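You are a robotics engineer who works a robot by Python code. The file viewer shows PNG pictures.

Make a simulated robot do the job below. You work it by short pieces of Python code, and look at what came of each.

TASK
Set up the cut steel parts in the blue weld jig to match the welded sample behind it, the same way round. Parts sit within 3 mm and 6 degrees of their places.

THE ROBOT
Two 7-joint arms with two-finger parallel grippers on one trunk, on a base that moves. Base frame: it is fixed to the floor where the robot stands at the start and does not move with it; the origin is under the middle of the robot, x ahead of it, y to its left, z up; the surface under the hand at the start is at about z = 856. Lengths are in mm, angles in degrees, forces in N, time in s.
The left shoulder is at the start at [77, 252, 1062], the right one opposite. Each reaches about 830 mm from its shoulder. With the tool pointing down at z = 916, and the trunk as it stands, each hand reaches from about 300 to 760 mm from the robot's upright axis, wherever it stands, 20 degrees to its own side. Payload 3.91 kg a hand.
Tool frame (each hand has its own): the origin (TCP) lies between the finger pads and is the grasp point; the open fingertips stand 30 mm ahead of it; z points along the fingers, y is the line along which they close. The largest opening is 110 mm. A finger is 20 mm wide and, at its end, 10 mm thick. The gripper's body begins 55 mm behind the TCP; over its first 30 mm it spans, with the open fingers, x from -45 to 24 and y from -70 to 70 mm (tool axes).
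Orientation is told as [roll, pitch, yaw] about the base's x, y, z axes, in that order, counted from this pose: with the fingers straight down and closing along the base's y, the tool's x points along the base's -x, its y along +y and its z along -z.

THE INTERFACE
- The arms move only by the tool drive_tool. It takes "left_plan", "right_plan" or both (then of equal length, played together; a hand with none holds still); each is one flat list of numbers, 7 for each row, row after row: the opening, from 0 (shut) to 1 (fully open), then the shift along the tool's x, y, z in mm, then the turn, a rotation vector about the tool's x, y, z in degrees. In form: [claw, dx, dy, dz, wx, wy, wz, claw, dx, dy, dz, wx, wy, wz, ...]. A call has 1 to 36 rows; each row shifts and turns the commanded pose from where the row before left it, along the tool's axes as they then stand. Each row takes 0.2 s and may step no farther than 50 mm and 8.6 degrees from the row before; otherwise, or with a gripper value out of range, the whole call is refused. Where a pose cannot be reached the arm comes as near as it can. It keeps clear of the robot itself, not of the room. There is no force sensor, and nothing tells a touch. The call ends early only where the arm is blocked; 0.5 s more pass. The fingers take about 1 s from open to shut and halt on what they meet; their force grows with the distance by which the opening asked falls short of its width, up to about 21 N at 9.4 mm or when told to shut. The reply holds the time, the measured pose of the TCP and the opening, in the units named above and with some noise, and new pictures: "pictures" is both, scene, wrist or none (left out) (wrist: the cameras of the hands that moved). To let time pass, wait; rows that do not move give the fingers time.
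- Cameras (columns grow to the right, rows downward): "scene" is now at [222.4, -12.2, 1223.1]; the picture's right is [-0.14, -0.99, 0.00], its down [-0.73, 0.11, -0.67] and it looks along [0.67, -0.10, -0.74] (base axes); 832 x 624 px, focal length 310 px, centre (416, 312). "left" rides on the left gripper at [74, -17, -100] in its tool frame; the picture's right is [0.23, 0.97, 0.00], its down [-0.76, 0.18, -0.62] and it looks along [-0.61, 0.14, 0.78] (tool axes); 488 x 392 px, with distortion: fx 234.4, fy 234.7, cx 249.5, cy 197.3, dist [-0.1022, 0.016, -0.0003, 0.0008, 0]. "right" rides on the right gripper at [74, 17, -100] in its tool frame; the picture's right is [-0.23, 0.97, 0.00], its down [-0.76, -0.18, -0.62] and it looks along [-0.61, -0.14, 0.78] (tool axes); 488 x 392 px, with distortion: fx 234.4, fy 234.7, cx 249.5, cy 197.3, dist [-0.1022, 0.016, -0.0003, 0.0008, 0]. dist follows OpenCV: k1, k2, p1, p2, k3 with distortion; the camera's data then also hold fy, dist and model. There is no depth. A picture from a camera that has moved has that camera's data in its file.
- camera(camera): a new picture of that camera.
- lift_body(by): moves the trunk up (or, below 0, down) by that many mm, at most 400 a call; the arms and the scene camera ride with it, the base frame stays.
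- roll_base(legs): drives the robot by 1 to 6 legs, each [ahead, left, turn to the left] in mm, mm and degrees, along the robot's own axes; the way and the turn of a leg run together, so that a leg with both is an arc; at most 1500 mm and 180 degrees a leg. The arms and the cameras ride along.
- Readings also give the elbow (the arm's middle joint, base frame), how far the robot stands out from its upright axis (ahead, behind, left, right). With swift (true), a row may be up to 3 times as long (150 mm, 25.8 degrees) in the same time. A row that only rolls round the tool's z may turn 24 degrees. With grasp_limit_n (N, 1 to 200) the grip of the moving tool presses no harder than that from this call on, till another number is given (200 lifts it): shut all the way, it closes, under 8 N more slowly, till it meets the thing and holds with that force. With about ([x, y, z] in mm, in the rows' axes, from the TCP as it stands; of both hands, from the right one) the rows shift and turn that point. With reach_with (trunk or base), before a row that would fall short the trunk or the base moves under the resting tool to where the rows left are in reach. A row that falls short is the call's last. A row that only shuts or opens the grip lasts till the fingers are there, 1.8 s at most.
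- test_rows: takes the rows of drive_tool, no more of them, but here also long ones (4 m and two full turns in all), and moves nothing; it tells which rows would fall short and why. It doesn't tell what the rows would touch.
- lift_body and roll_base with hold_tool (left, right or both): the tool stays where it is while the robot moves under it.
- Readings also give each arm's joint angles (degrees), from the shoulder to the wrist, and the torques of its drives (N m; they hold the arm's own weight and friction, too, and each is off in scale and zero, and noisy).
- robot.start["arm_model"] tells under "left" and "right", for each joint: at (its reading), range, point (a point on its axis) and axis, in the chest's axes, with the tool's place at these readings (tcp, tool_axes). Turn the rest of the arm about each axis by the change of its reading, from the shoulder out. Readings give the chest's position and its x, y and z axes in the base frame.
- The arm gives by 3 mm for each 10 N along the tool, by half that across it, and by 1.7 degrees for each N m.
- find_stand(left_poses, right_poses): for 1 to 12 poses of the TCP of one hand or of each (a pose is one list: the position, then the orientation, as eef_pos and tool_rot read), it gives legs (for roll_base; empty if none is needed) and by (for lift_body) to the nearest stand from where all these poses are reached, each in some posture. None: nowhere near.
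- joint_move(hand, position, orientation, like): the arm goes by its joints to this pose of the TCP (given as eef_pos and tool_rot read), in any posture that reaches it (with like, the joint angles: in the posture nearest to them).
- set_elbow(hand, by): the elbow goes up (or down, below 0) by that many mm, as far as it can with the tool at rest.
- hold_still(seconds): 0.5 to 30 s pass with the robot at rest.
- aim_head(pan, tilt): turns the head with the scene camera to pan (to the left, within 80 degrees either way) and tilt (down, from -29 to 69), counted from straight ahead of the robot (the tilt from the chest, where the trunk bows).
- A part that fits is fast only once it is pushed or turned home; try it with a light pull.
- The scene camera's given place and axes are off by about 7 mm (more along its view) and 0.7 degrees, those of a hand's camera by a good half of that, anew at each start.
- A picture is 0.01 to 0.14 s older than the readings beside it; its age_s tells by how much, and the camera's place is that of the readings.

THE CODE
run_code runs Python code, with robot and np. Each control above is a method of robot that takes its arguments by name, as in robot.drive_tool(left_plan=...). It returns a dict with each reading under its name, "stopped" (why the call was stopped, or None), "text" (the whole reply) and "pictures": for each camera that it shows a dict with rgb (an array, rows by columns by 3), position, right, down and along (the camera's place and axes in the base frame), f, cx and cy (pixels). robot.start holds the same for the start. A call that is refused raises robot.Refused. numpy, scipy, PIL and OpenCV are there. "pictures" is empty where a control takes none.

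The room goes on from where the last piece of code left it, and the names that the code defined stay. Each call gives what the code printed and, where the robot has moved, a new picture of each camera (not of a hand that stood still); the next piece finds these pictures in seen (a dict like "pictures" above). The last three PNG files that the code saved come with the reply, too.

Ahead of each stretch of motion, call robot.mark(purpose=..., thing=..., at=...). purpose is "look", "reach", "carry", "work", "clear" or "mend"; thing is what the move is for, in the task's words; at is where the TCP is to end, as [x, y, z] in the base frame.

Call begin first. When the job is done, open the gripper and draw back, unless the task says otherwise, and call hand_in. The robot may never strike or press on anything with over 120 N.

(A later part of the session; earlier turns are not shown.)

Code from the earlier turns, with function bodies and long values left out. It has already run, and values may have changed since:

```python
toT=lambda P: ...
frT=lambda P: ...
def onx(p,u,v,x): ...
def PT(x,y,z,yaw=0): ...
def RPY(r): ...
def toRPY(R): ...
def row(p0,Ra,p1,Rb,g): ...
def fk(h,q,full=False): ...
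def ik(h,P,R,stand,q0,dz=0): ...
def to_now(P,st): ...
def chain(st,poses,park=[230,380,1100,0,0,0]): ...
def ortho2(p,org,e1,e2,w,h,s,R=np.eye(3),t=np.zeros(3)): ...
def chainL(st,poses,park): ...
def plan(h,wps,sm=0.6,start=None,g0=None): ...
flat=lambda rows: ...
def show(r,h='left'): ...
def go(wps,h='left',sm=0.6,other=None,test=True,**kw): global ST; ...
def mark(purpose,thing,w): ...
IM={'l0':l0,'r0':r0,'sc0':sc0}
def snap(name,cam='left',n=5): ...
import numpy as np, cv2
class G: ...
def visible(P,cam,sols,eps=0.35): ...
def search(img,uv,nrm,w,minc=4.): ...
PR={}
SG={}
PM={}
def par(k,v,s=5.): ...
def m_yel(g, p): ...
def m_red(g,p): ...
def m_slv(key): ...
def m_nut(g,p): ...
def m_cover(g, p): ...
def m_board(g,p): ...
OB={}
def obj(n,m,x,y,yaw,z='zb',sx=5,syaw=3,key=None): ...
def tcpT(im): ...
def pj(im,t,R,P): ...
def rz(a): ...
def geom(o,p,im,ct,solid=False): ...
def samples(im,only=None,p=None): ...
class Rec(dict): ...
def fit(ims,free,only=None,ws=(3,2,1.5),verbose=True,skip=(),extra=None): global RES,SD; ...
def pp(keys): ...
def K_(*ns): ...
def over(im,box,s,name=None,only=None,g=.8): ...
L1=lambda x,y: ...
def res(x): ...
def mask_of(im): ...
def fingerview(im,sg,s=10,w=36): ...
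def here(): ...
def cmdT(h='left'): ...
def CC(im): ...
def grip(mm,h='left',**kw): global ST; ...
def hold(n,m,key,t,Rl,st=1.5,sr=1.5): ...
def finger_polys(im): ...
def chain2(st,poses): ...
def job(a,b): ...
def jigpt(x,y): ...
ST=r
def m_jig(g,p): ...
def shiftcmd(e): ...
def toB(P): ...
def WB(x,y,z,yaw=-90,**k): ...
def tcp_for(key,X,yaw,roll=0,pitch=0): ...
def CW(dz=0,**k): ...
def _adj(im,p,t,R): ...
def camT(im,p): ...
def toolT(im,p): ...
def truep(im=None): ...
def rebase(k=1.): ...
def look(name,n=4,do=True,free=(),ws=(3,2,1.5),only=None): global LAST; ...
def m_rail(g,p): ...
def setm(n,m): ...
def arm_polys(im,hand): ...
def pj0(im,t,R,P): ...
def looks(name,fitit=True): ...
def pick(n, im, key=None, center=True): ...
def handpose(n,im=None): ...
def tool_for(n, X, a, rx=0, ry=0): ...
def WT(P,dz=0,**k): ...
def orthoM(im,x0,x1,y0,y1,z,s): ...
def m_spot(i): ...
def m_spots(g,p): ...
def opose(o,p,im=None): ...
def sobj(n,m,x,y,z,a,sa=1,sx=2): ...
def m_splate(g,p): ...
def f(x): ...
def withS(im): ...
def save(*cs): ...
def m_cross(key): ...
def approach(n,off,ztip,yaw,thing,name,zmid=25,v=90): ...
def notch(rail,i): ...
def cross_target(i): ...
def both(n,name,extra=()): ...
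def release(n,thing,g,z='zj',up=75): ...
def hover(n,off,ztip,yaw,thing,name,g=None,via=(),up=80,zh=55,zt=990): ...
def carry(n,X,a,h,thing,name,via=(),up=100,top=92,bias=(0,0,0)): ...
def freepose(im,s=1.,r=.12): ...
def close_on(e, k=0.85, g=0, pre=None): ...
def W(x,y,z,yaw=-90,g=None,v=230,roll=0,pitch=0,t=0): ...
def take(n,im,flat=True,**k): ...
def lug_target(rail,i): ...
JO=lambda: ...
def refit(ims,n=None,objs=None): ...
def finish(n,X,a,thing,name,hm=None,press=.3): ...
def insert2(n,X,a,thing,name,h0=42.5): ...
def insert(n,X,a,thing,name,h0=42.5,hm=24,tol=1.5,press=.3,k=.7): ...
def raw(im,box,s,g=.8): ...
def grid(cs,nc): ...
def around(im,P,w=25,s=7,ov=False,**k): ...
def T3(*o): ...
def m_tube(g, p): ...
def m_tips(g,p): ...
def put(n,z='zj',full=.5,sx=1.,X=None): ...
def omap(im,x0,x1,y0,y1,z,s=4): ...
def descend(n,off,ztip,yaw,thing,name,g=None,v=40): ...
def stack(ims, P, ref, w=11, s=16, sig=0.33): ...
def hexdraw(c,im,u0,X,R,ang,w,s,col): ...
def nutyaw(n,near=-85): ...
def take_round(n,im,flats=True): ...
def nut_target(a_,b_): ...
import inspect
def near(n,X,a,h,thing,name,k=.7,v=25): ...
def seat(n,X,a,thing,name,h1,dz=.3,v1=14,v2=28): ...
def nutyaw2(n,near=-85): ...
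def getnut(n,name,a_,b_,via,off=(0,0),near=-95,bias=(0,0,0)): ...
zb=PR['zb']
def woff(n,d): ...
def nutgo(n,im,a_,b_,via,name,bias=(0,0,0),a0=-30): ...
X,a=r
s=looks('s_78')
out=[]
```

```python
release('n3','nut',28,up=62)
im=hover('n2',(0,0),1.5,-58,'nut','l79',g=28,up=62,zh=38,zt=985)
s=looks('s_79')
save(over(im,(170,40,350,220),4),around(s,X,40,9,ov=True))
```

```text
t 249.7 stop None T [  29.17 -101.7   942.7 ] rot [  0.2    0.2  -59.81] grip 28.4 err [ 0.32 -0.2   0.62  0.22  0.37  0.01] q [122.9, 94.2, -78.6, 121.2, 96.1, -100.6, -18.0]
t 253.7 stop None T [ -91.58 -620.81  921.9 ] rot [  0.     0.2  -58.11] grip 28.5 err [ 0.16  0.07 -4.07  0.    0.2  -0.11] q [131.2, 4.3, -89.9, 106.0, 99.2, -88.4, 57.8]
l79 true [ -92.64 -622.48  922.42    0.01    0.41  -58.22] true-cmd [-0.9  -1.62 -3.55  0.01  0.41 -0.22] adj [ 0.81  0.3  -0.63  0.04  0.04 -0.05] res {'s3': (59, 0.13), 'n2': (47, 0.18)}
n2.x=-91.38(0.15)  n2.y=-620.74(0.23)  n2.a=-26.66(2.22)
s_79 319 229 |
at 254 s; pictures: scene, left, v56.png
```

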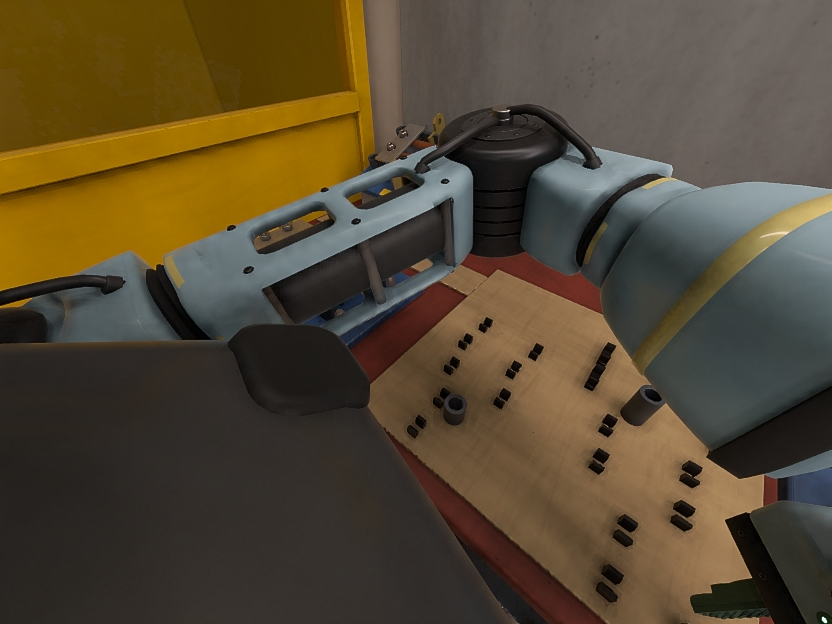

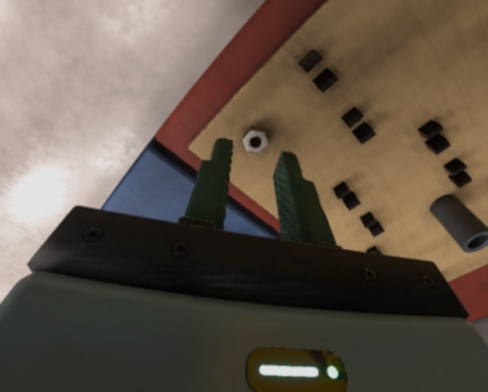

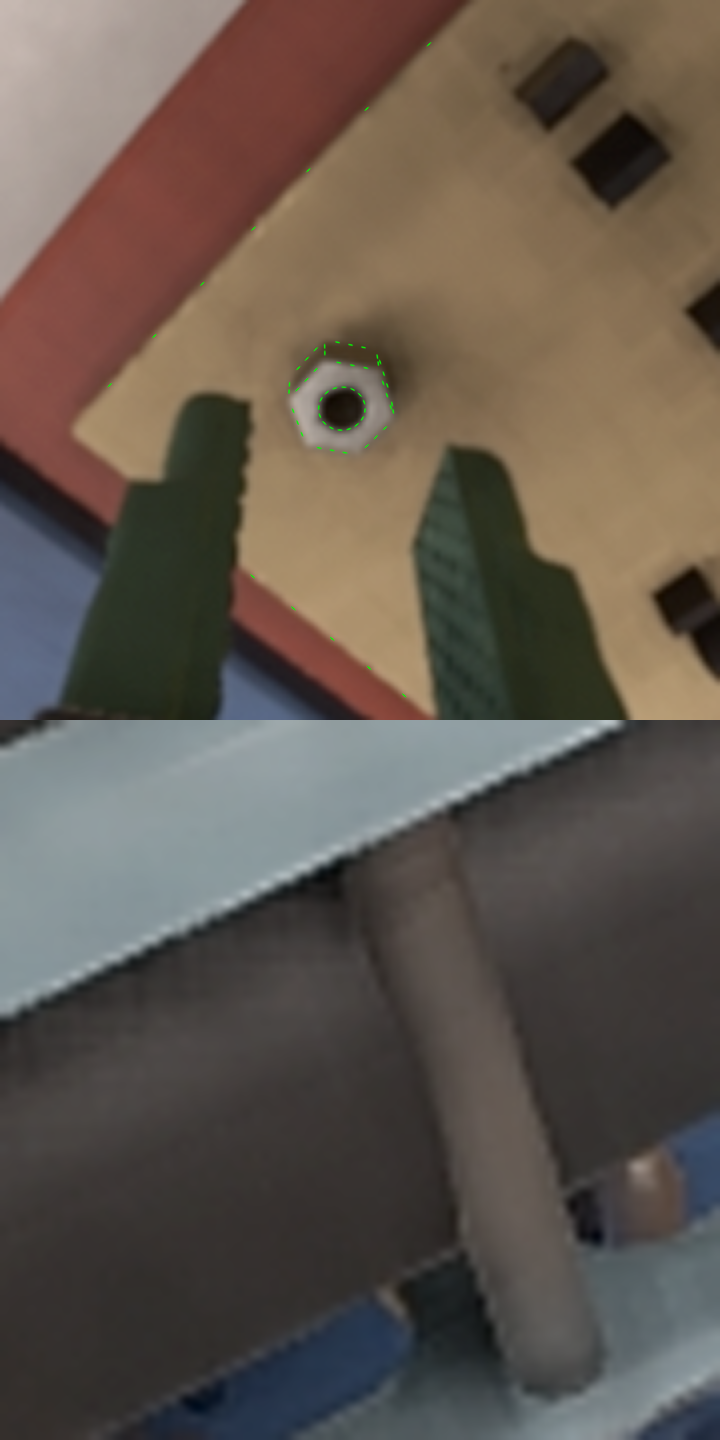

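```python
im,e=descend('n2',(0,0),1.2,-57,'nut','l80',g=28)
t,R=toolT(im,PR);Xn,_=opose(OB['n2'],PR);tl=R.T@(Xn-t);print('nut in tool',tl)
r=None
if abs(tl[0])<4 and abs(tl[1])<1.8 and 29.7<tl[2]<33.6:
    r=nutgo('n2',im,-1,-1,[],'81',bias=(0,-2,-1))
else: save(over(im,(190,90,330,230),6))
```

```text
rebase [-0.9  -1.62 -3.55  0.01  0.41 -0.22]
t 255.2 stop None T [ -91.05 -619.35  887.9 ] rot [ -0.1   -0.1  -56.71] grip 28.5 err [ 0.21  1.41  0.23 -0.1  -0.1   0.29] q [128.2, 4.5, -92.9, 107.2, 94.9, -85.8, 59.9]
l80 true [ -91.63 -621.14  888.22    0.07   -0.15  -56.79] true-cmd [-0.25 -0.41  0.55  0.07 -0.15  0.21] adj [ 0.79 -1.03 -0.12  0.    0.03  0.01] res {'n2': (41, 0.17)}
grasp error [-0.25 -0.41  0.55] [16.54, 1.34, 8.33, -0.38, 0.01, 0.0, 0.04] [16.48, 1.37, 8.47, -0.84, -0.03, 0.04, -0.03]
nut in tool [ 0.28  0.39 31.75]
t 255.8 stop None T [ -90.51 -618.89  888.  ] rot [ -0.1   -0.1  -56.71] grip 16.6 err [ 0.71  1.91  0.33 -0.1  -0.1   0.29] q [128.2, 4.6, -92.9, 107.2, 94.8, -85.8, 59.8]
in hand [ 0.28  0.39 31.75]
t 260.0 stop None T [ -19.   -101.77  972.3 ] rot [  0.3   -0.5  -59.51] grip 0.0 err [-1.53  1.02  0.3   0.3  -0.35  0.41] q [129.7, 100.1, -76.5, 128.7, 102.2, -106.5, -14.9]
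l81 true [ -19.6  -102.04  972.24    0.24   -0.51  -59.53] true-cmd [-2.05  0.87  0.24  0.24 -0.37  0.38] adj [ 0.78  0.9   0.01 -0.1  -0.02 -0.05] res {'jig': (99, 0.25), 'board': (27, 0.16), 'spots': (70, 0.26), 'railA': (77, 0.28), 'railB': (38, 0.25), 'xS': (70, 0.32), 'xB': (31, 0.24), 'y1': (29, 0.26), 'r1': (52, 0.44), 'r2': (64, 0.47), 't2': (38, 0.33), 't1': (27, 0.27), 'p1': (79, 0.44)}
n2h.x=0.28(1.00)  n2h.y=0.30(0.40)  n2h.z=31.75(0.50)  n2h.rx=0.00(0.30)  n2h.ry=0.00(0.60)  n2h.a=-30.00(1.50)
part [ -19.23 -101.82  940.5     0.39   -0.2   -89.53]
want [ -17.4  -104.59  911.25] -89.91542368394805
s_81 304 251 |
at 260 s; pictures: scene, left, v57.png
```

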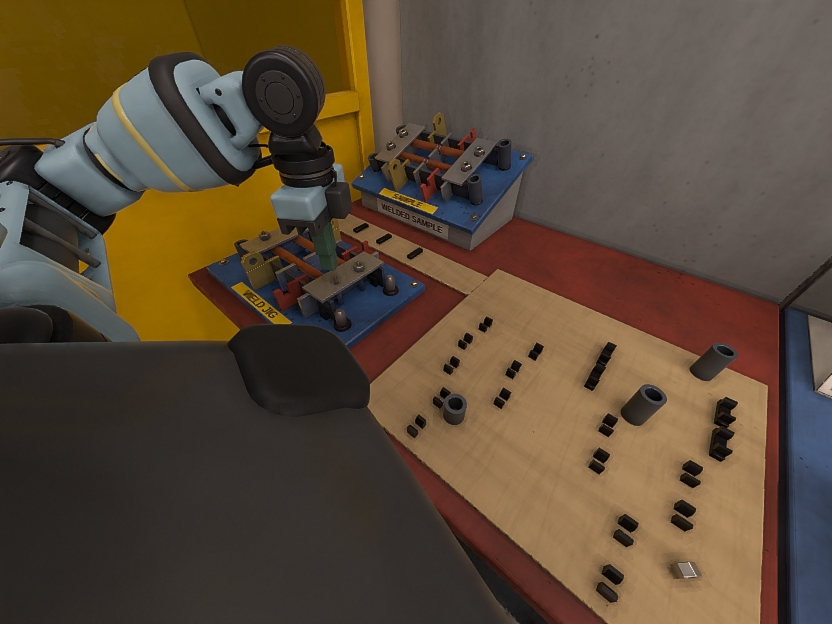

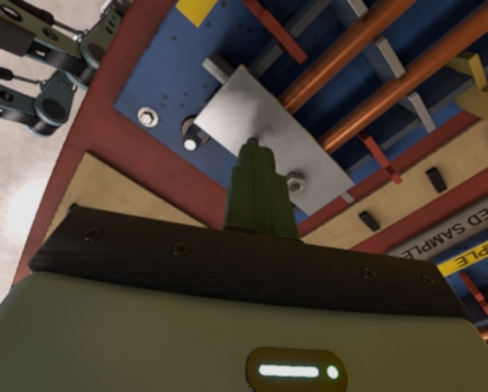

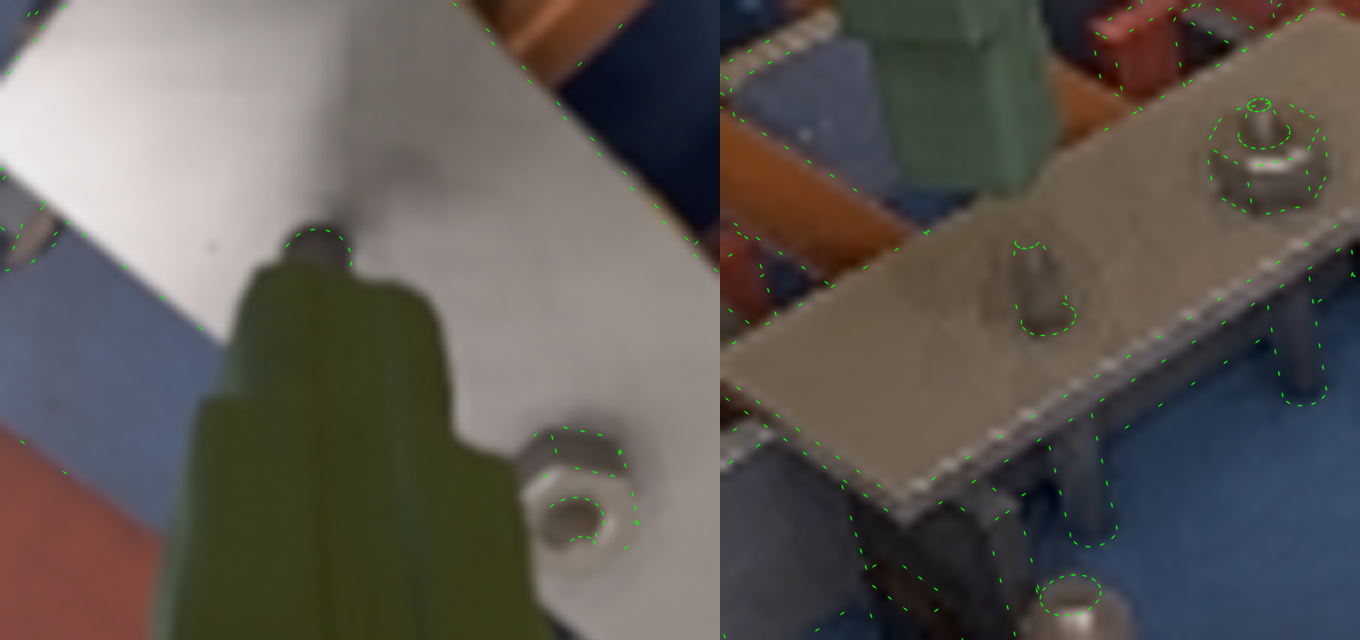

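```python
ss=[robot.camera(camera='scene')['pictures']['scene']['rgb'].astype(float) for i in range(6)]
m=np.mean(ss,0).astype(np.uint8)
s=looks('s_82')
A=cv2.resize(m[545:595,660:712],None,fx=14,fy=14,interpolation=cv2.INTER_CUBIC)
save(np.hstack([A,omap(s,-90,-20,-650,-580,zb,s=10)]))
```

```text
at 260 s; pictures: v58.png
```

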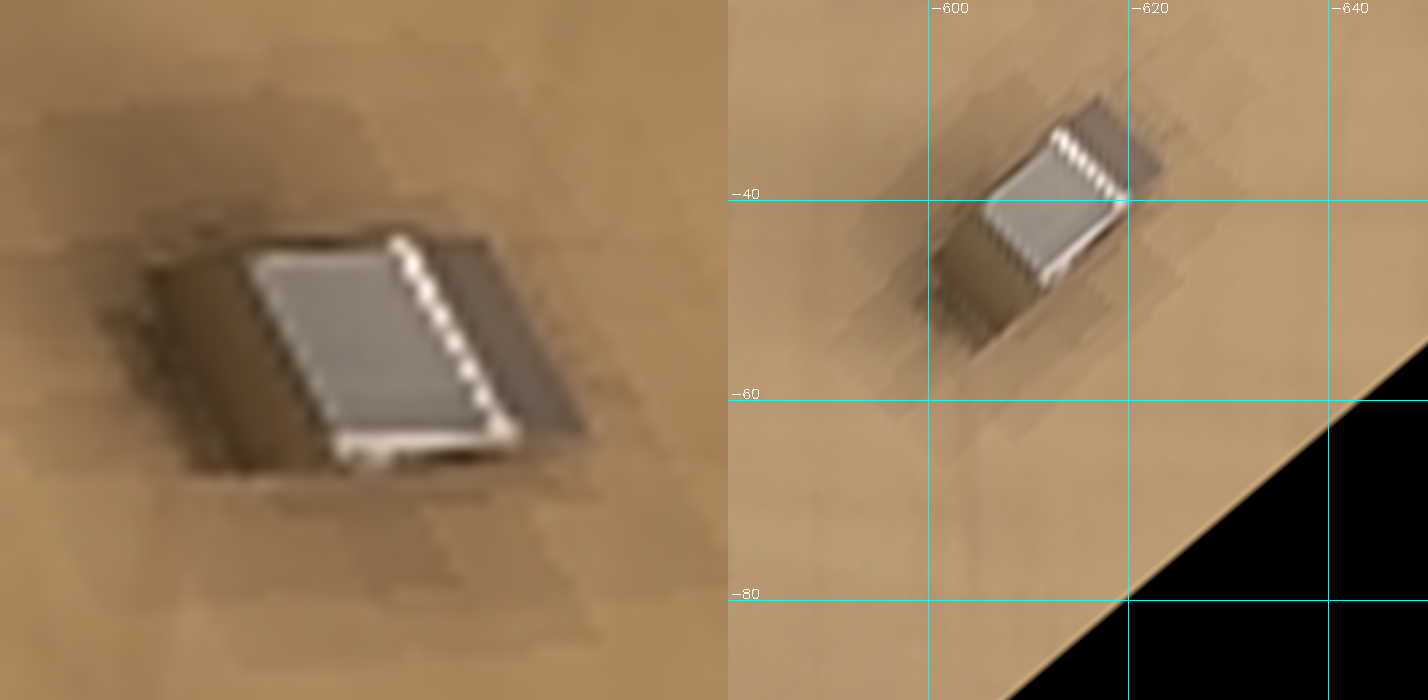

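```python
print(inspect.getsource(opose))
G=[v for v in globals().values() if inspect.isclass(v) and hasattr(v,'prism_z')][0]
print([m for m in dir(G) if not m.startswith('_')])
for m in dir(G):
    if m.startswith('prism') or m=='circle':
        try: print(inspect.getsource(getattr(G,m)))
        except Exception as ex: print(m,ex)
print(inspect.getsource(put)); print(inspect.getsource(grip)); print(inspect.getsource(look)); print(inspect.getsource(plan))
print(robot.start['arm_model']['left']['range'])
save(np.hstack([omap(IM['l79'],-100,40,-660,-540,zb,s=5),omap(s,-100,40,-660,-540,zb,s=5)]))
```

```text
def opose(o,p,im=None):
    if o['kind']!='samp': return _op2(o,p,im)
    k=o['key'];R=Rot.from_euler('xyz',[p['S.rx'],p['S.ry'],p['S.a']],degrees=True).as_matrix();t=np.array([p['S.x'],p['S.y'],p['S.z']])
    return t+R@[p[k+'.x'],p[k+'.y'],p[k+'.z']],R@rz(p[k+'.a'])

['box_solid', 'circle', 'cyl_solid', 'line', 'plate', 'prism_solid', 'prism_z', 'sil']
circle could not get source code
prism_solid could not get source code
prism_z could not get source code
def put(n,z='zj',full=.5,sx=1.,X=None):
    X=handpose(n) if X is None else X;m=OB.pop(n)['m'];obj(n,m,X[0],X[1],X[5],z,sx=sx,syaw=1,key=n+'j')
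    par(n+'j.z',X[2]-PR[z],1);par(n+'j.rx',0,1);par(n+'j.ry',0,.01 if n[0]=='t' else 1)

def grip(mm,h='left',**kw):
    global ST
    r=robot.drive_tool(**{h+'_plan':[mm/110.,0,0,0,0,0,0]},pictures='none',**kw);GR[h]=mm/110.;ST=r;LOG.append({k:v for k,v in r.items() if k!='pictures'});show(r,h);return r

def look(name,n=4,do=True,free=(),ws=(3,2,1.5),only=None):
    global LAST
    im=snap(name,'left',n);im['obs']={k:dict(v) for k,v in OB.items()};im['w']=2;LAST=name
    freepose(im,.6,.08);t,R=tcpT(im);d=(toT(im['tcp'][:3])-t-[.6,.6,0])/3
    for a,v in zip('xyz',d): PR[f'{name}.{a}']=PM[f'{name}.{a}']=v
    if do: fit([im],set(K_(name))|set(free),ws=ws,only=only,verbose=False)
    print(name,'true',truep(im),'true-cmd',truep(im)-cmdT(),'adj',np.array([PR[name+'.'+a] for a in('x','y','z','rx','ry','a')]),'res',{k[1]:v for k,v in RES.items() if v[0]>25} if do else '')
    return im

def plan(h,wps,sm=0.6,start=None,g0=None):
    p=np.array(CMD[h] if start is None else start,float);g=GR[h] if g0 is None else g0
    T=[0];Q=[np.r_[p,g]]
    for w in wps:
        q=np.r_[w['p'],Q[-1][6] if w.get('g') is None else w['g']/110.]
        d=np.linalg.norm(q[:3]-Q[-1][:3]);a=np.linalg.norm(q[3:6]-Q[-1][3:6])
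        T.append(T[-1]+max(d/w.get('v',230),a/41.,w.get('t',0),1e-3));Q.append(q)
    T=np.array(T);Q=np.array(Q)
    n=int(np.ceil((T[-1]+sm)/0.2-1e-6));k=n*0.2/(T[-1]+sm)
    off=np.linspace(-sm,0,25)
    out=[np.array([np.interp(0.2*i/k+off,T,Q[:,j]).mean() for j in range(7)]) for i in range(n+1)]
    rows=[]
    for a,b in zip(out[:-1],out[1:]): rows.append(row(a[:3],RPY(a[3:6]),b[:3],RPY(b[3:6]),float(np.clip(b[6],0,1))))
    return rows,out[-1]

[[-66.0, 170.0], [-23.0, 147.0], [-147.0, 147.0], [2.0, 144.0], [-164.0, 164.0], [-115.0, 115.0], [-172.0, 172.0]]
at 260 s; pictures: v59.png
```

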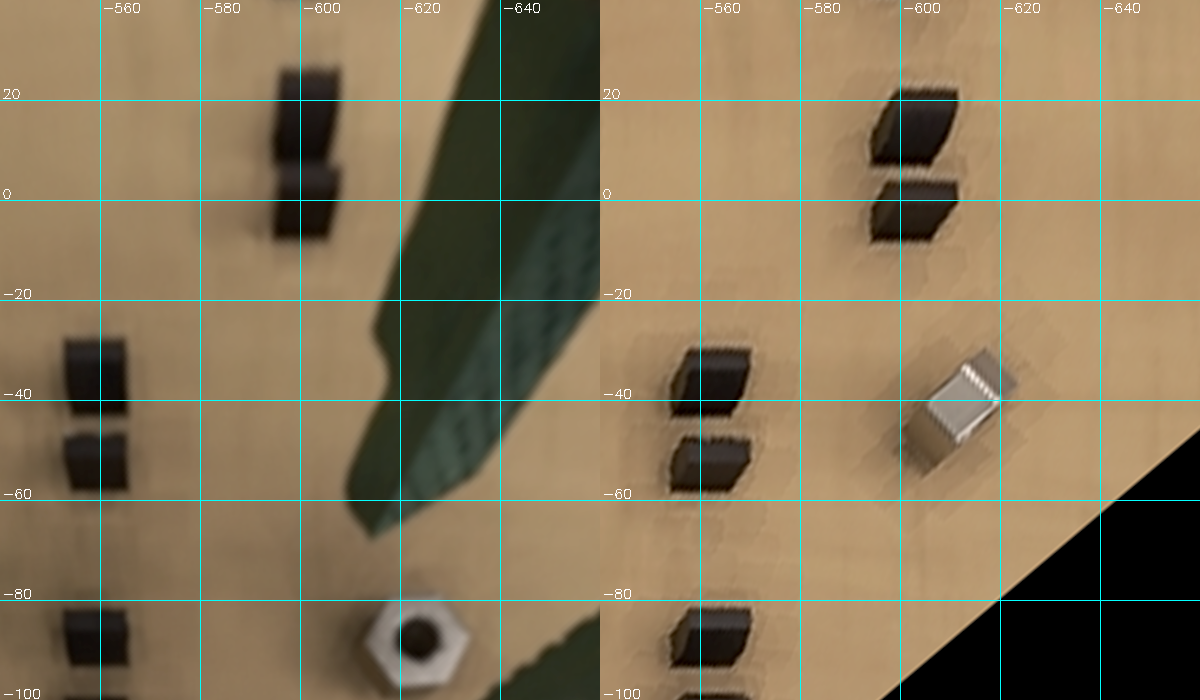

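```python
OB.pop('n2',None)
obj('n2',m_nut,-44.5,-603.5,-41,'zb',sx=4,syaw=8,key='n2e');par('n2e.z',8.6,.3);par('n2e.rx',90,.5);par('n2e.ry',30,8)
s=looks('s_83')
A=around(s,[-48,-607,865],26,12,ov=True)
fit([s],set(K_('n2e')),ws=(4,3,2,1.5),verbose=False,only=['n2']);pp(K_('n2e'))
save(np.hstack([A,around(s,[-48,-607,865],26,12,ov=True)]))
```

```text
s_83 657 545 | n2e.x=-44.84(0.39)  n2e.y=-602.59(0.39)  n2e.a=-43.84(1.13)  n2e.z=8.59(0.30)  n2e.rx=90.15(0.48)  n2e.ry=48.09(3.27)
s_83 657 545 |
at 260 s; pictures: v60.png
```

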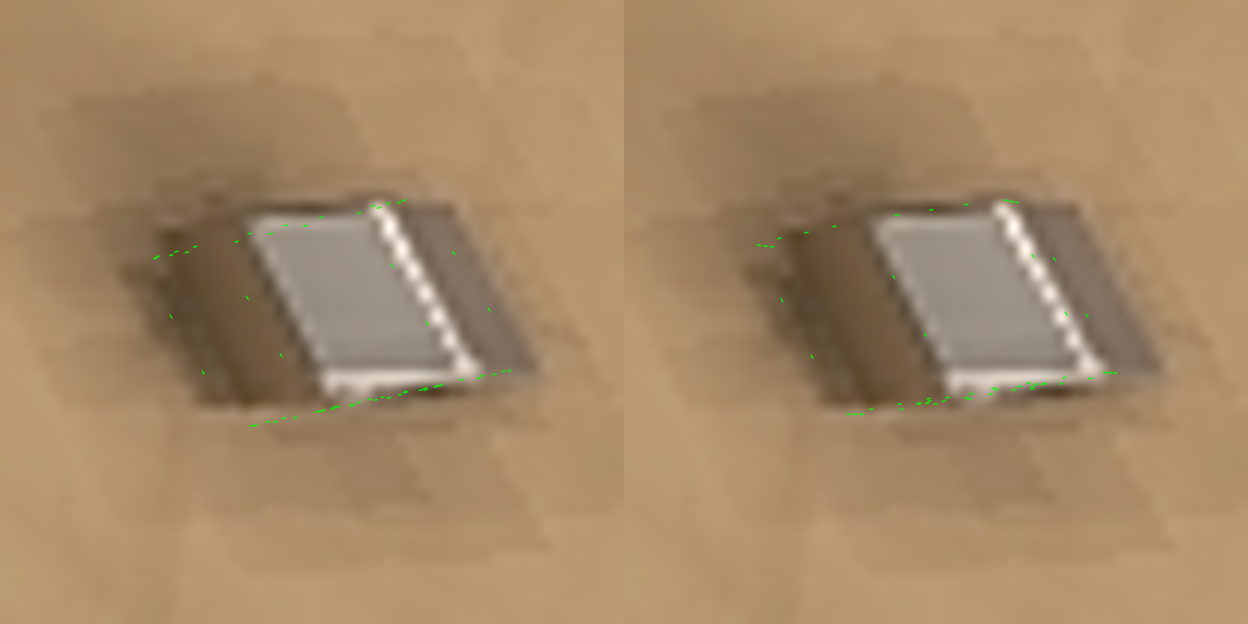

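```python
for k,v in dict(x=-42.5,y=-604,a=-47,ry=30).items(): PR['n2e.'+k]=PM['n2e.'+k]=v
SG['n2e.ry']=2
fit([s],set(K_('n2e')),ws=(3,2,1.5),verbose=False,only=['n2']);pp(K_('n2e'))
A=around(s,[-48,-607,865],26,12,ov=True)
def edge_frame():
    a_=np.radians(PR['n2e.a']);u=np.array([-np.sin(a_),np.cos(a_)]);F=np.array([PR['n2e.x'],PR['n2e.y']]);return F,u
F,u=edge_frame();C=F+u*(4-20);yw=PR['n2e.a'];print(F,u,C)
w=W(C[0],C[1],zb+30+42,yw,g=40);mark('mend','nut',w)
go([CW(35,v=150),W(C[0],C[1],985,yw,g=40),w])
im=look('l84',free=K_('n2e'));pp(K_('n2e'))
save(np.hstack([A,over(im,(190,90,346,246),4)]))
```

```text
n2e.x=-42.64(0.31)  n2e.y=-604.71(0.30)  n2e.a=-44.66(1.01)  n2e.z=8.60(0.30)  n2e.rx=90.27(0.46)  n2e.ry=30.74(1.72)
s_83 657 545 | [ -42.64 -604.71] [0.7  0.71] [ -53.88 -616.09]
t 263.9 stop None T [ -53.7  -615.46  930.  ] rot [  0.2   -0.1  -44.51] grip 39.6 err [ 0.13  0.64  1.53  0.2  -0.1   0.15] q [130.8, 7.2, -88.8, 102.4, 98.7, -90.5, 65.1]
l84 true [ -54.46 -616.3   930.47    0.18    0.02  -44.64] true-cmd [-0.58 -0.21  2.    0.18  0.02  0.02] adj [-0.29 -0.84  2.02  0.06 -0.01 -0.09] res {'s3': (67, 0.19), 'n2': (47, 0.42)}
n2e.x=-43.01(0.28)  n2e.y=-604.57(0.25)  n2e.a=-45.03(1.16)  n2e.z=8.60(0.30)  n2e.rx=90.02(0.47)  n2e.ry=29.20(1.60)
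at 264 s; pictures: scene, left, v61.png
```

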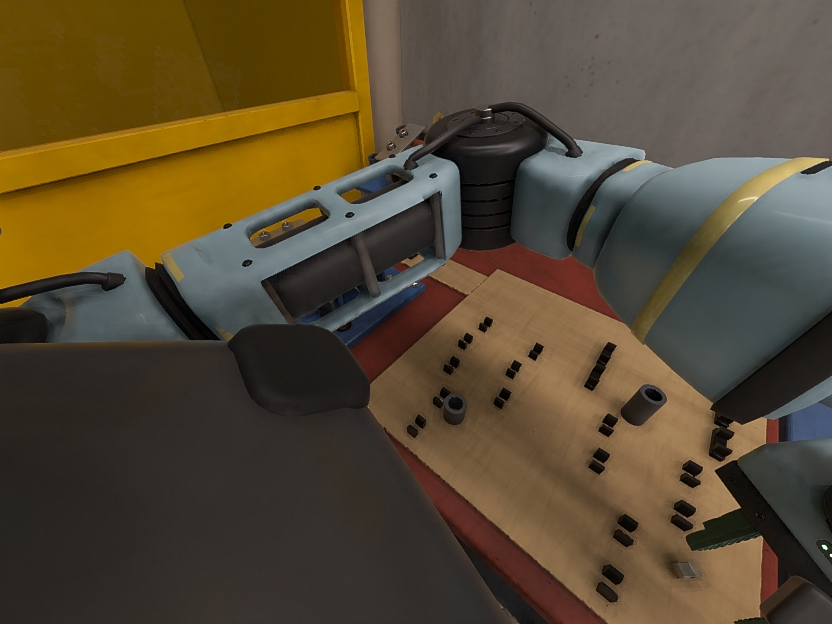

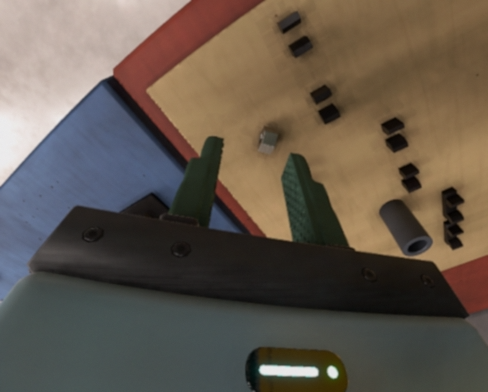

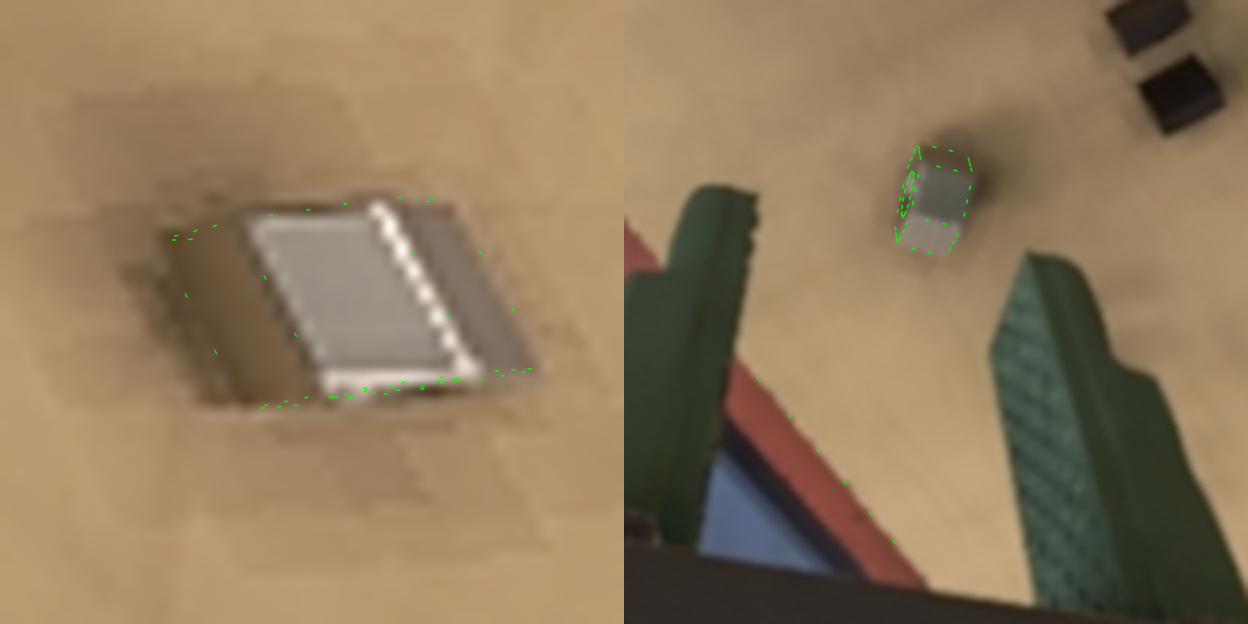

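```python
F,u=edge_frame();yw=PR['n2e.a'];rebase();C=F+u*(4-20)
w=W(C[0],C[1],zb+30+7.5,yw,v=45);mark('mend','nut',w)
go([w],sm=.4)
im=look('l85');T_=truep();gap=(T_[:2]-F)@u+19.8;hf=T_[2]-30-zb;print('gap',gap,'tip height',hf,'side',(T_[:2]-F)@[u[1],-u[0]])
save(over(im,(190,90,346,246),5))
```

```text
rebase [-0.58 -0.21  2.    0.18  0.02  0.02]
t 265.8 stop None T [ -52.06 -612.69  891.6 ] rot [ -0.3    0.   -44.51] grip 39.6 err [ 1.99  3.37 -2.37 -0.3   0.    0.52] q [128.0, 7.7, -92.3, 103.6, 95.2, -86.9, 65.3]
l85 true [ -53.55 -614.56  892.27   -0.31   -0.1   -44.59] true-cmd [ 0.78  1.32 -1.7  -0.31 -0.1   0.44] adj [-0.27  0.49 -0.26  0.    0.08 -0.02] res {'n2': (44, 0.63)}
gap 5.281655011330203 tip height 5.7987408078276985 side -0.38127445367266777
at 266 s; pictures: scene, left, v62.png
```

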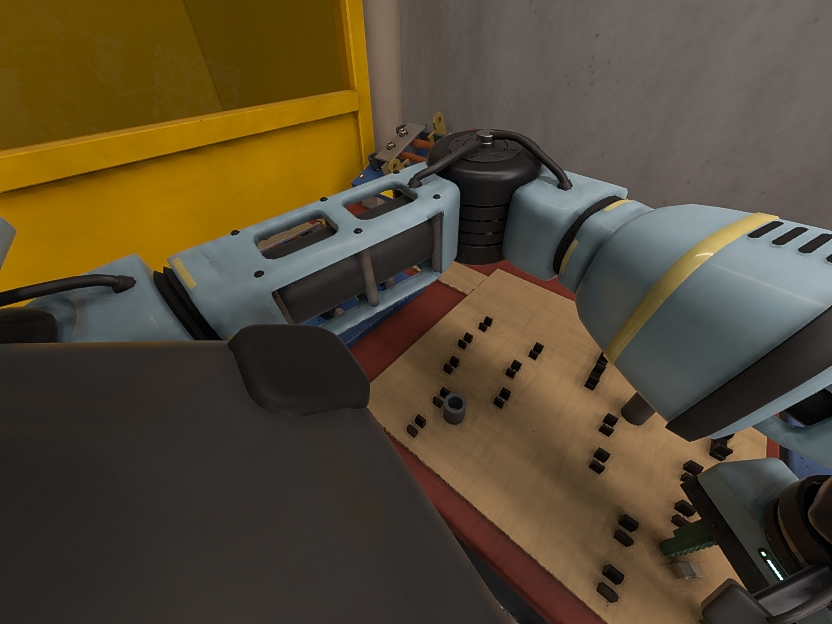

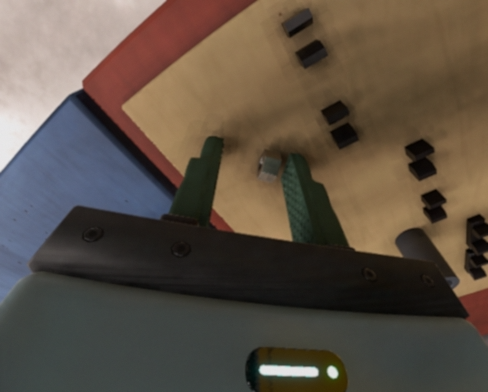

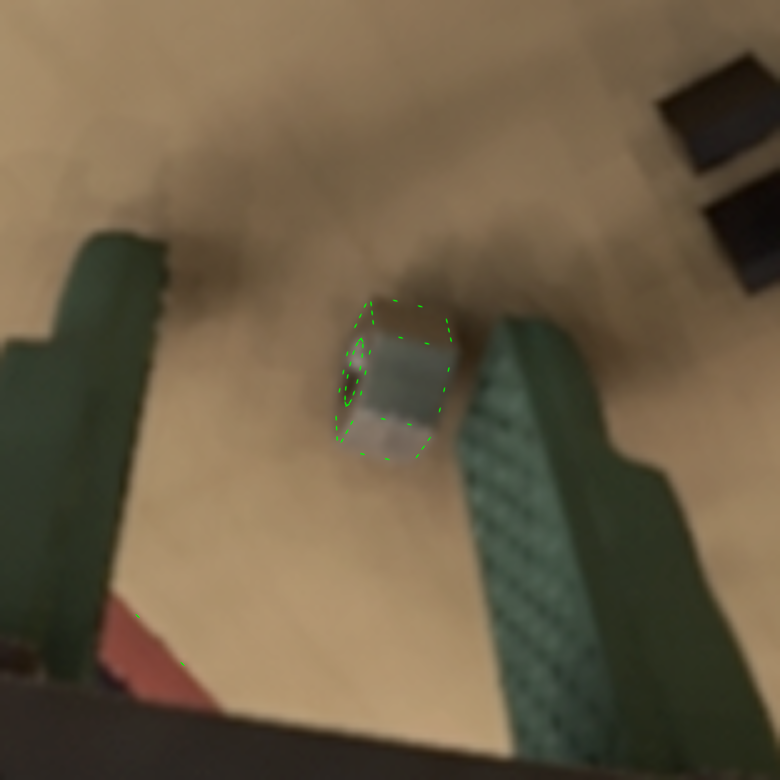

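```python
rebase()
def SW(d,h,**k): C=F+u*(d-19.8);return W(C[0],C[1],zb+30+h,yw,**k)
wend=SW(-17.5+19.8,27,v=60);mark('mend','nut',wend)
go([SW(0,9,v=25),SW(-7,12.8,v=25),SW(-17,17,v=28),SW(-17,21,v=30),wend],sm=.3)
OB.pop('n2');s=looks('s_86');im=look('l86')
save(np.hstack([raw(im,(190,90,346,246),4),around(s,[-55,-617,862],39,8)]))
```

```text
rebase [ 0.78  1.32 -1.7  -0.31 -0.1   0.44]
t 268.1 stop None T [ -53.76 -616.16  914.1 ] rot [  0.3   -0.2  -45.11] grip 39.6 err [ 1.56  0.91  0.63  0.3  -0.2  -0.08] q [129.7, 7.1, -90.0, 102.6, 97.1, -89.4, 64.8]
l86 true [ -54.22 -617.35  915.39    0.16   -0.18  -45.14] true-cmd [ 1.17 -0.41  1.92  0.16 -0.18 -0.11] adj [-0.2  -0.63  0.98 -0.    0.03 -0.01] res {'s3': (44, 0.14)}
s_86 655 546 |
at 268 s; pictures: scene, left, v63.png
```

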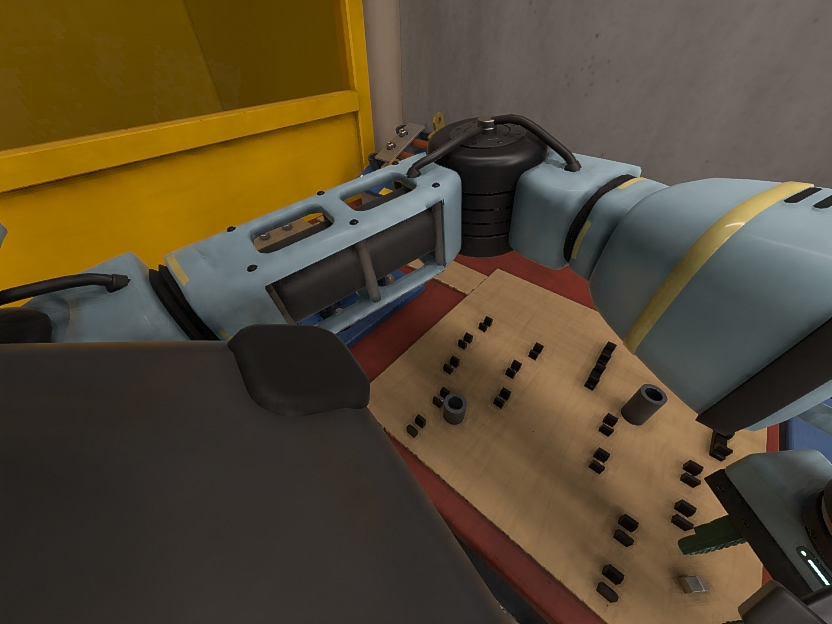

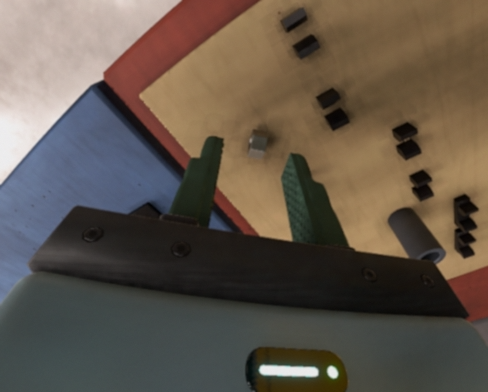

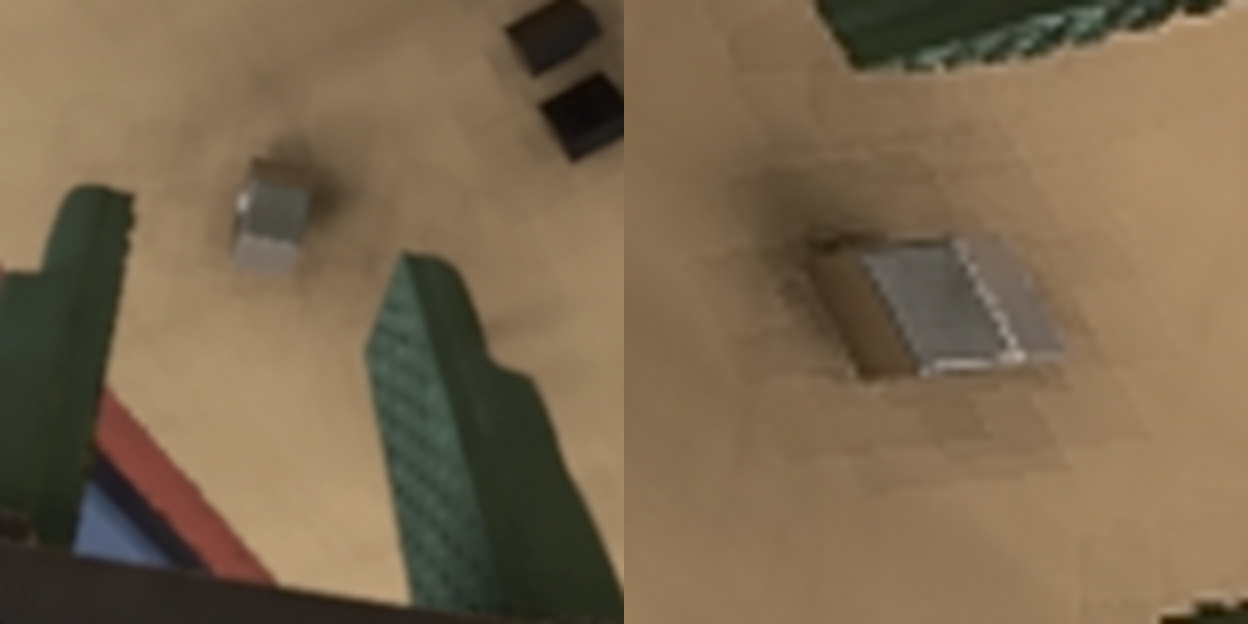

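```python
obj('n2',m_nut,-49.5,-611,-45,'zb',sx=4,syaw=6,key='n2f');par('n2f.z',8.6,.3);par('n2f.rx',90,.5);par('n2f.ry',30,2)
s=looks('s_87');im=look('l87',free=K_('n2f'),ws=(5,3,2,1.5));fit([im,s],set(K_('n2f','l87','s_87')),ws=(2,1.5),verbose=False);pp(K_('n2f'));print(truep())
save(np.hstack([over(im,(220,105,298,183),8),around(s,[-55,-617,862],26,12,ov=True)]))
Nc,Rn=opose(OB['n2'],PR);Nc=Nc+Rn@[0,0,4.9];print('centre',Nc)
print('elbow',toT(np.array(ST['left_elbow'])) if 'left_elbow' in ST else [k for k in ST if 'elbow' in k])
```

```text
l87 true [ -54.21 -617.35  915.4     0.16   -0.17  -45.15] true-cmd [ 1.18 -0.41  1.93  0.16 -0.17 -0.11] adj [-0.19 -0.63  0.99  0.    0.04 -0.01] res {'s3': (44, 0.15), 'n2': (41, 0.42)}
n2f.x=-50.23(0.29)  n2f.y=-610.17(0.27)  n2f.a=-42.09(1.16)  n2f.z=8.58(0.30)  n2f.rx=89.91(0.47)  n2f.ry=28.69(1.54)
[ -54.21 -617.35  915.4     0.16   -0.17  -45.15]
s_87 668 563 | def W(x,y,z,yaw=-90,g=None,v=230,roll=0,pitch=0,t=0):
    return dict(p=np.r_[frT([x,y,z]),roll,pitch,yaw+TH],g=g,v=v,t=t)

centre [ -53.51 -613.81  865.06]
elbow [  22.66 -315.11 1103.5 ]
at 268 s; pictures: v64.png
```

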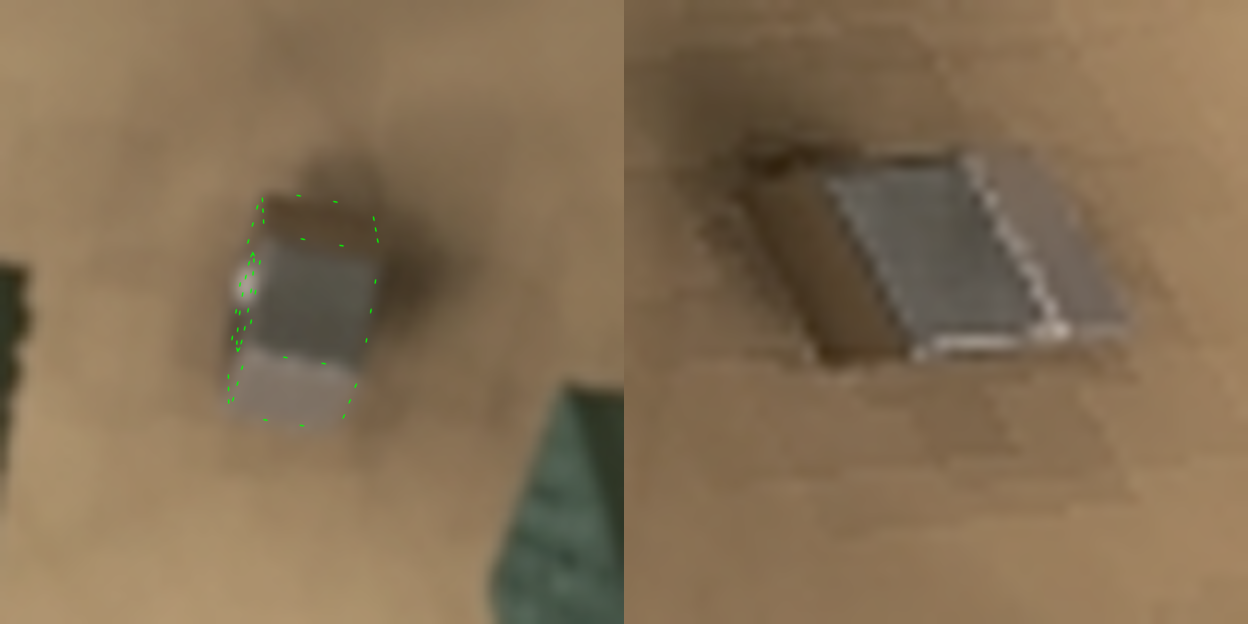

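```python
def LW(N,yw,p,d=22.5,**k):
    # pose whose point d ahead of the TCP lies at N
    R=RPY([0,p,yw]);t=np.array(N)-R@[0,0,d];return W(*t,yw,pitch=p,**k)
for yw_,p_,y2 in((48,45,48),(48,45,65),(-132,45,-132),(-132,-45,-132),(-132,-45,-100)):
    wps=[LW(Nc+[0,0,22],yw_,0),LW(Nc,yw_,0),LW(Nc+[0,0,12],(yw_+y2)/2,p_/2),LW(Nc+[0,0,6],y2,p_)]
    rows,end=plan('left',wps,.4)
    print(yw_,p_,y2,len(rows),robot.test_rows(left_plan=flat(rows))['text'][:400])
```

```text
48 45 48 20 every row is in reach
48 45 65 20 every row is in reach
-132 45 -132 19 left hand would fall short: row 17 (row 17: the arm would meet the robot's body; short by 5.0 mm and 8.0 degrees; no clear posture reaches the last pose from here; it does with the base -71.0 mm ahead and -71.0 to the left; it does with the tool turned by [-13.0, 0.0, -8.0] degrees about the base axes; with reach_with the robot looks for a place from which the rows are in reach)
-132 -45 -132 19 every row is in reach
-132 -45 -100 20 every row is in reach
at 268 s; pictures: scene
```

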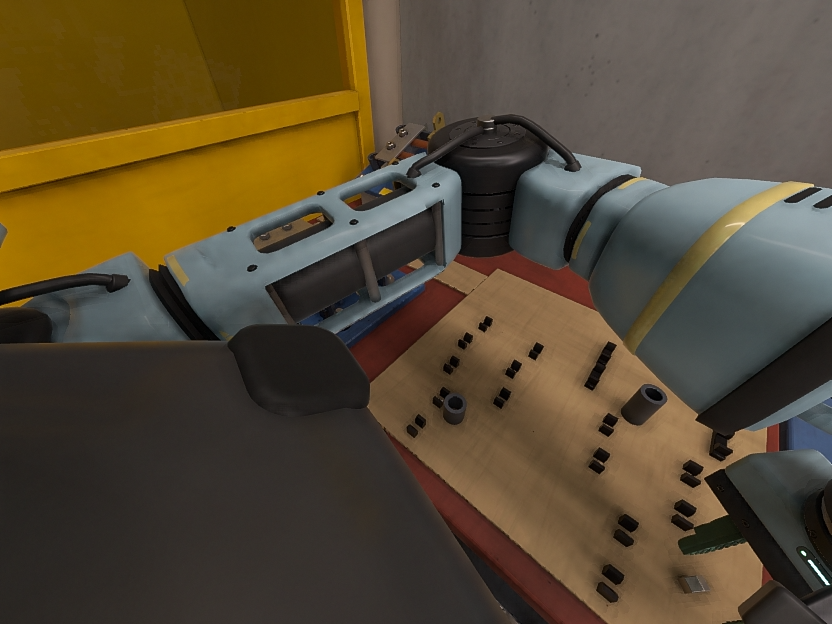

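```python
rebase();yw=PR['n2f.a']+90
w=LW(Nc+[0,0,11],yw,0,g=34,v=50);mark('mend','nut',LW(Nc,yw,0))
go([LW(Nc+[0,0,30],yw,0,g=34),w],sm=.4)
im=look('l88',free=K_('n2f'));pp(K_('n2f'))
def nutc():
    Nc,Rn=opose(OB['n2'],PR);return Nc+Rn@[0,0,4.9]
t,R=toolT(im,PR);print('centre in tool',R.T@(nutc()-t))
save(over(im,(190,90,330,230),6))
```

```text
rebase [ 1.18 -0.41  1.93  0.16 -0.17 -0.11]
t 271.5 stop None T [ -53.45 -612.48  896.3 ] rot [ 0.1   0.1  47.99] grip 34.0 err [-0.04  1.33 -2.26  0.1   0.1   0.08] q [131.6, 7.4, -95.7, 103.4, 98.3, -83.6, 157.3]
l88 true [ -53.84 -611.54  896.22    0.11    0.02   47.92] true-cmd [-0.33  2.26 -2.34  0.11  0.02  0.02] adj [-1.    1.63  0.42  0.01  0.01 -0.03] res {'board': (41, 0.07), 'n2': (44, 0.47)}
n2f.x=-50.29(0.36)  n2f.y=-609.57(0.31)  n2f.a=-43.44(1.30)  n2f.z=8.59(0.30)  n2f.rx=89.87(0.47)  n2f.ry=29.34(1.27)
centre in tool [ 1.04 -1.26 31.15]
at 272 s; pictures: scene, left, v65.png
```

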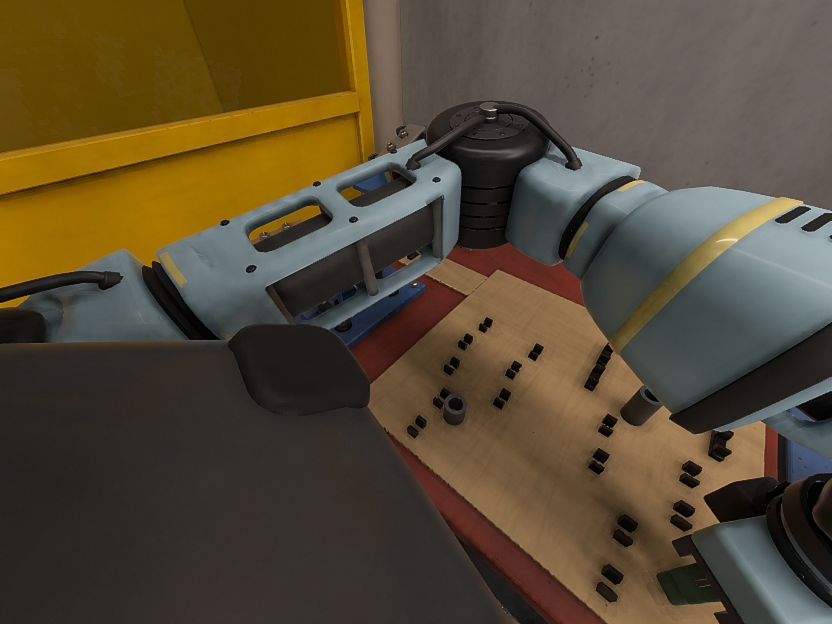

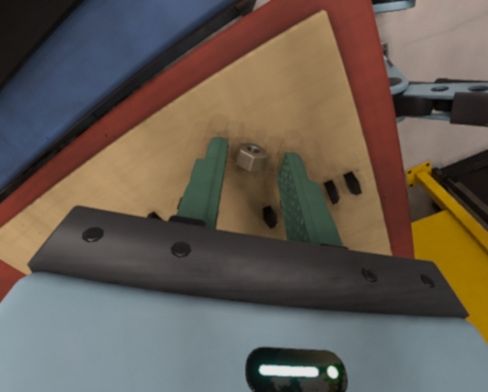

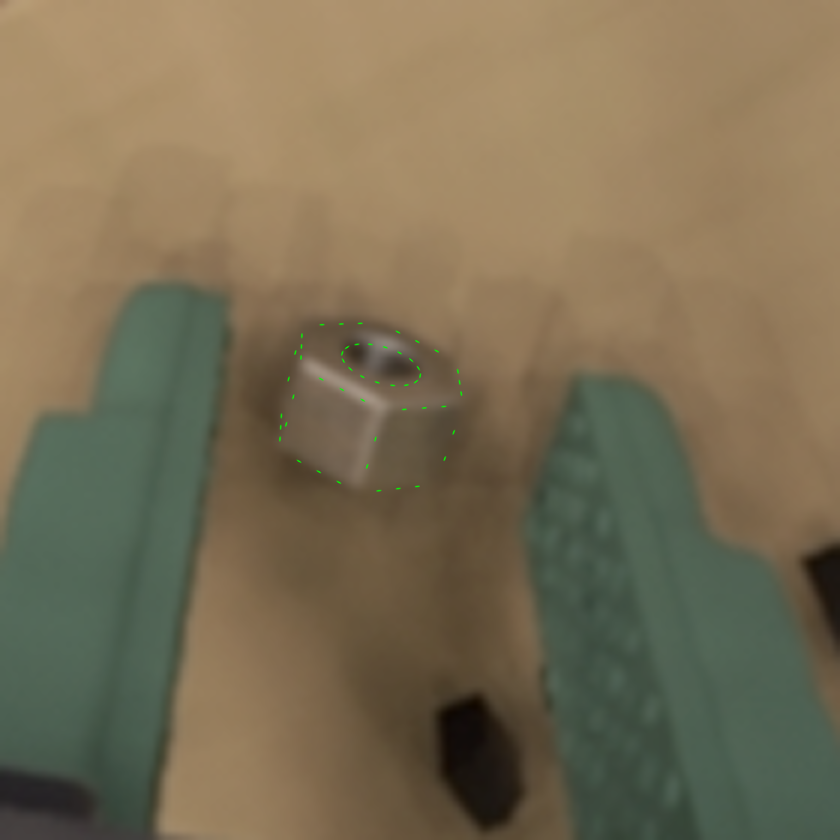

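```python
rebase();yw=PR['n2f.a']+90;Nc=nutc();R=RPY([0,0,yw]);t=Nc-R@[-1.2,.3,22.2]
w=W(*t,yw,g=27,v=20);mark('mend','nut',w)
go([w],sm=.4)
im=look('l89');t,R=toolT(im,PR);tl=R.T@(nutc()-t);print('centre in tool',tl)
if abs(tl[1])<1.8 and 20.8<tl[2]<24:
    grip(0,grasp_limit_n=9)
    im=look('l90',free=K_('n2f'));pp(K_('n2f'));t,R=toolT(im,PR);tl=R.T@(nutc()-t);print('centre in tool',tl)
save(over(im,(190,90,330,230),6))
```

```text
rebase [-0.33  2.26 -2.34  0.11  0.02  0.02]
t 273.2 stop None T [ -54.3  -613.11  888.2 ] rot [ 0.1   0.   46.49] grip 27.2 err [-0.13  1.09  0.93  0.1   0.   -0.07] q [130.8, 6.9, -96.2, 103.1, 97.4, -83.1, 156.1]
l89 true [ -54.17 -613.88  888.11    0.13   -0.08   46.51] true-cmd [ 0.1   0.32  0.84  0.13 -0.08 -0.05] adj [ 0.98  1.45 -0.52  0.   -0.01  0.01] res {'board': (41, 0.06), 'n2': (48, 0.42)}
centre in tool [-0.87  0.1  23.05]
t 273.9 stop None T [ -54.3  -613.11  888.1 ] rot [ 0.1   0.   46.49] grip 19.2 err [-0.13  1.09  0.83  0.1   0.   -0.07] q [130.8, 6.9, -96.2, 103.1, 97.4, -83.1, 156.1]
l90 true [ -54.17 -613.92  888.03    0.13   -0.08   46.51] true-cmd [ 0.09  0.29  0.76  0.13 -0.08 -0.05] adj [ 0.97  1.41 -0.5   0.01 -0.01  0.02] res {'board': (41, 0.06), 'n2': (35, 0.41)}
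n2f.x=-50.64(0.39)  n2f.y=-609.52(0.36)  n2f.a=-42.58(1.61)  n2f.z=8.62(0.30)  n2f.rx=89.80(0.46)  n2f.ry=28.94(1.47)
centre in tool [-0.68  0.33 22.93]
at 274 s; pictures: scene, left, v66.png
```

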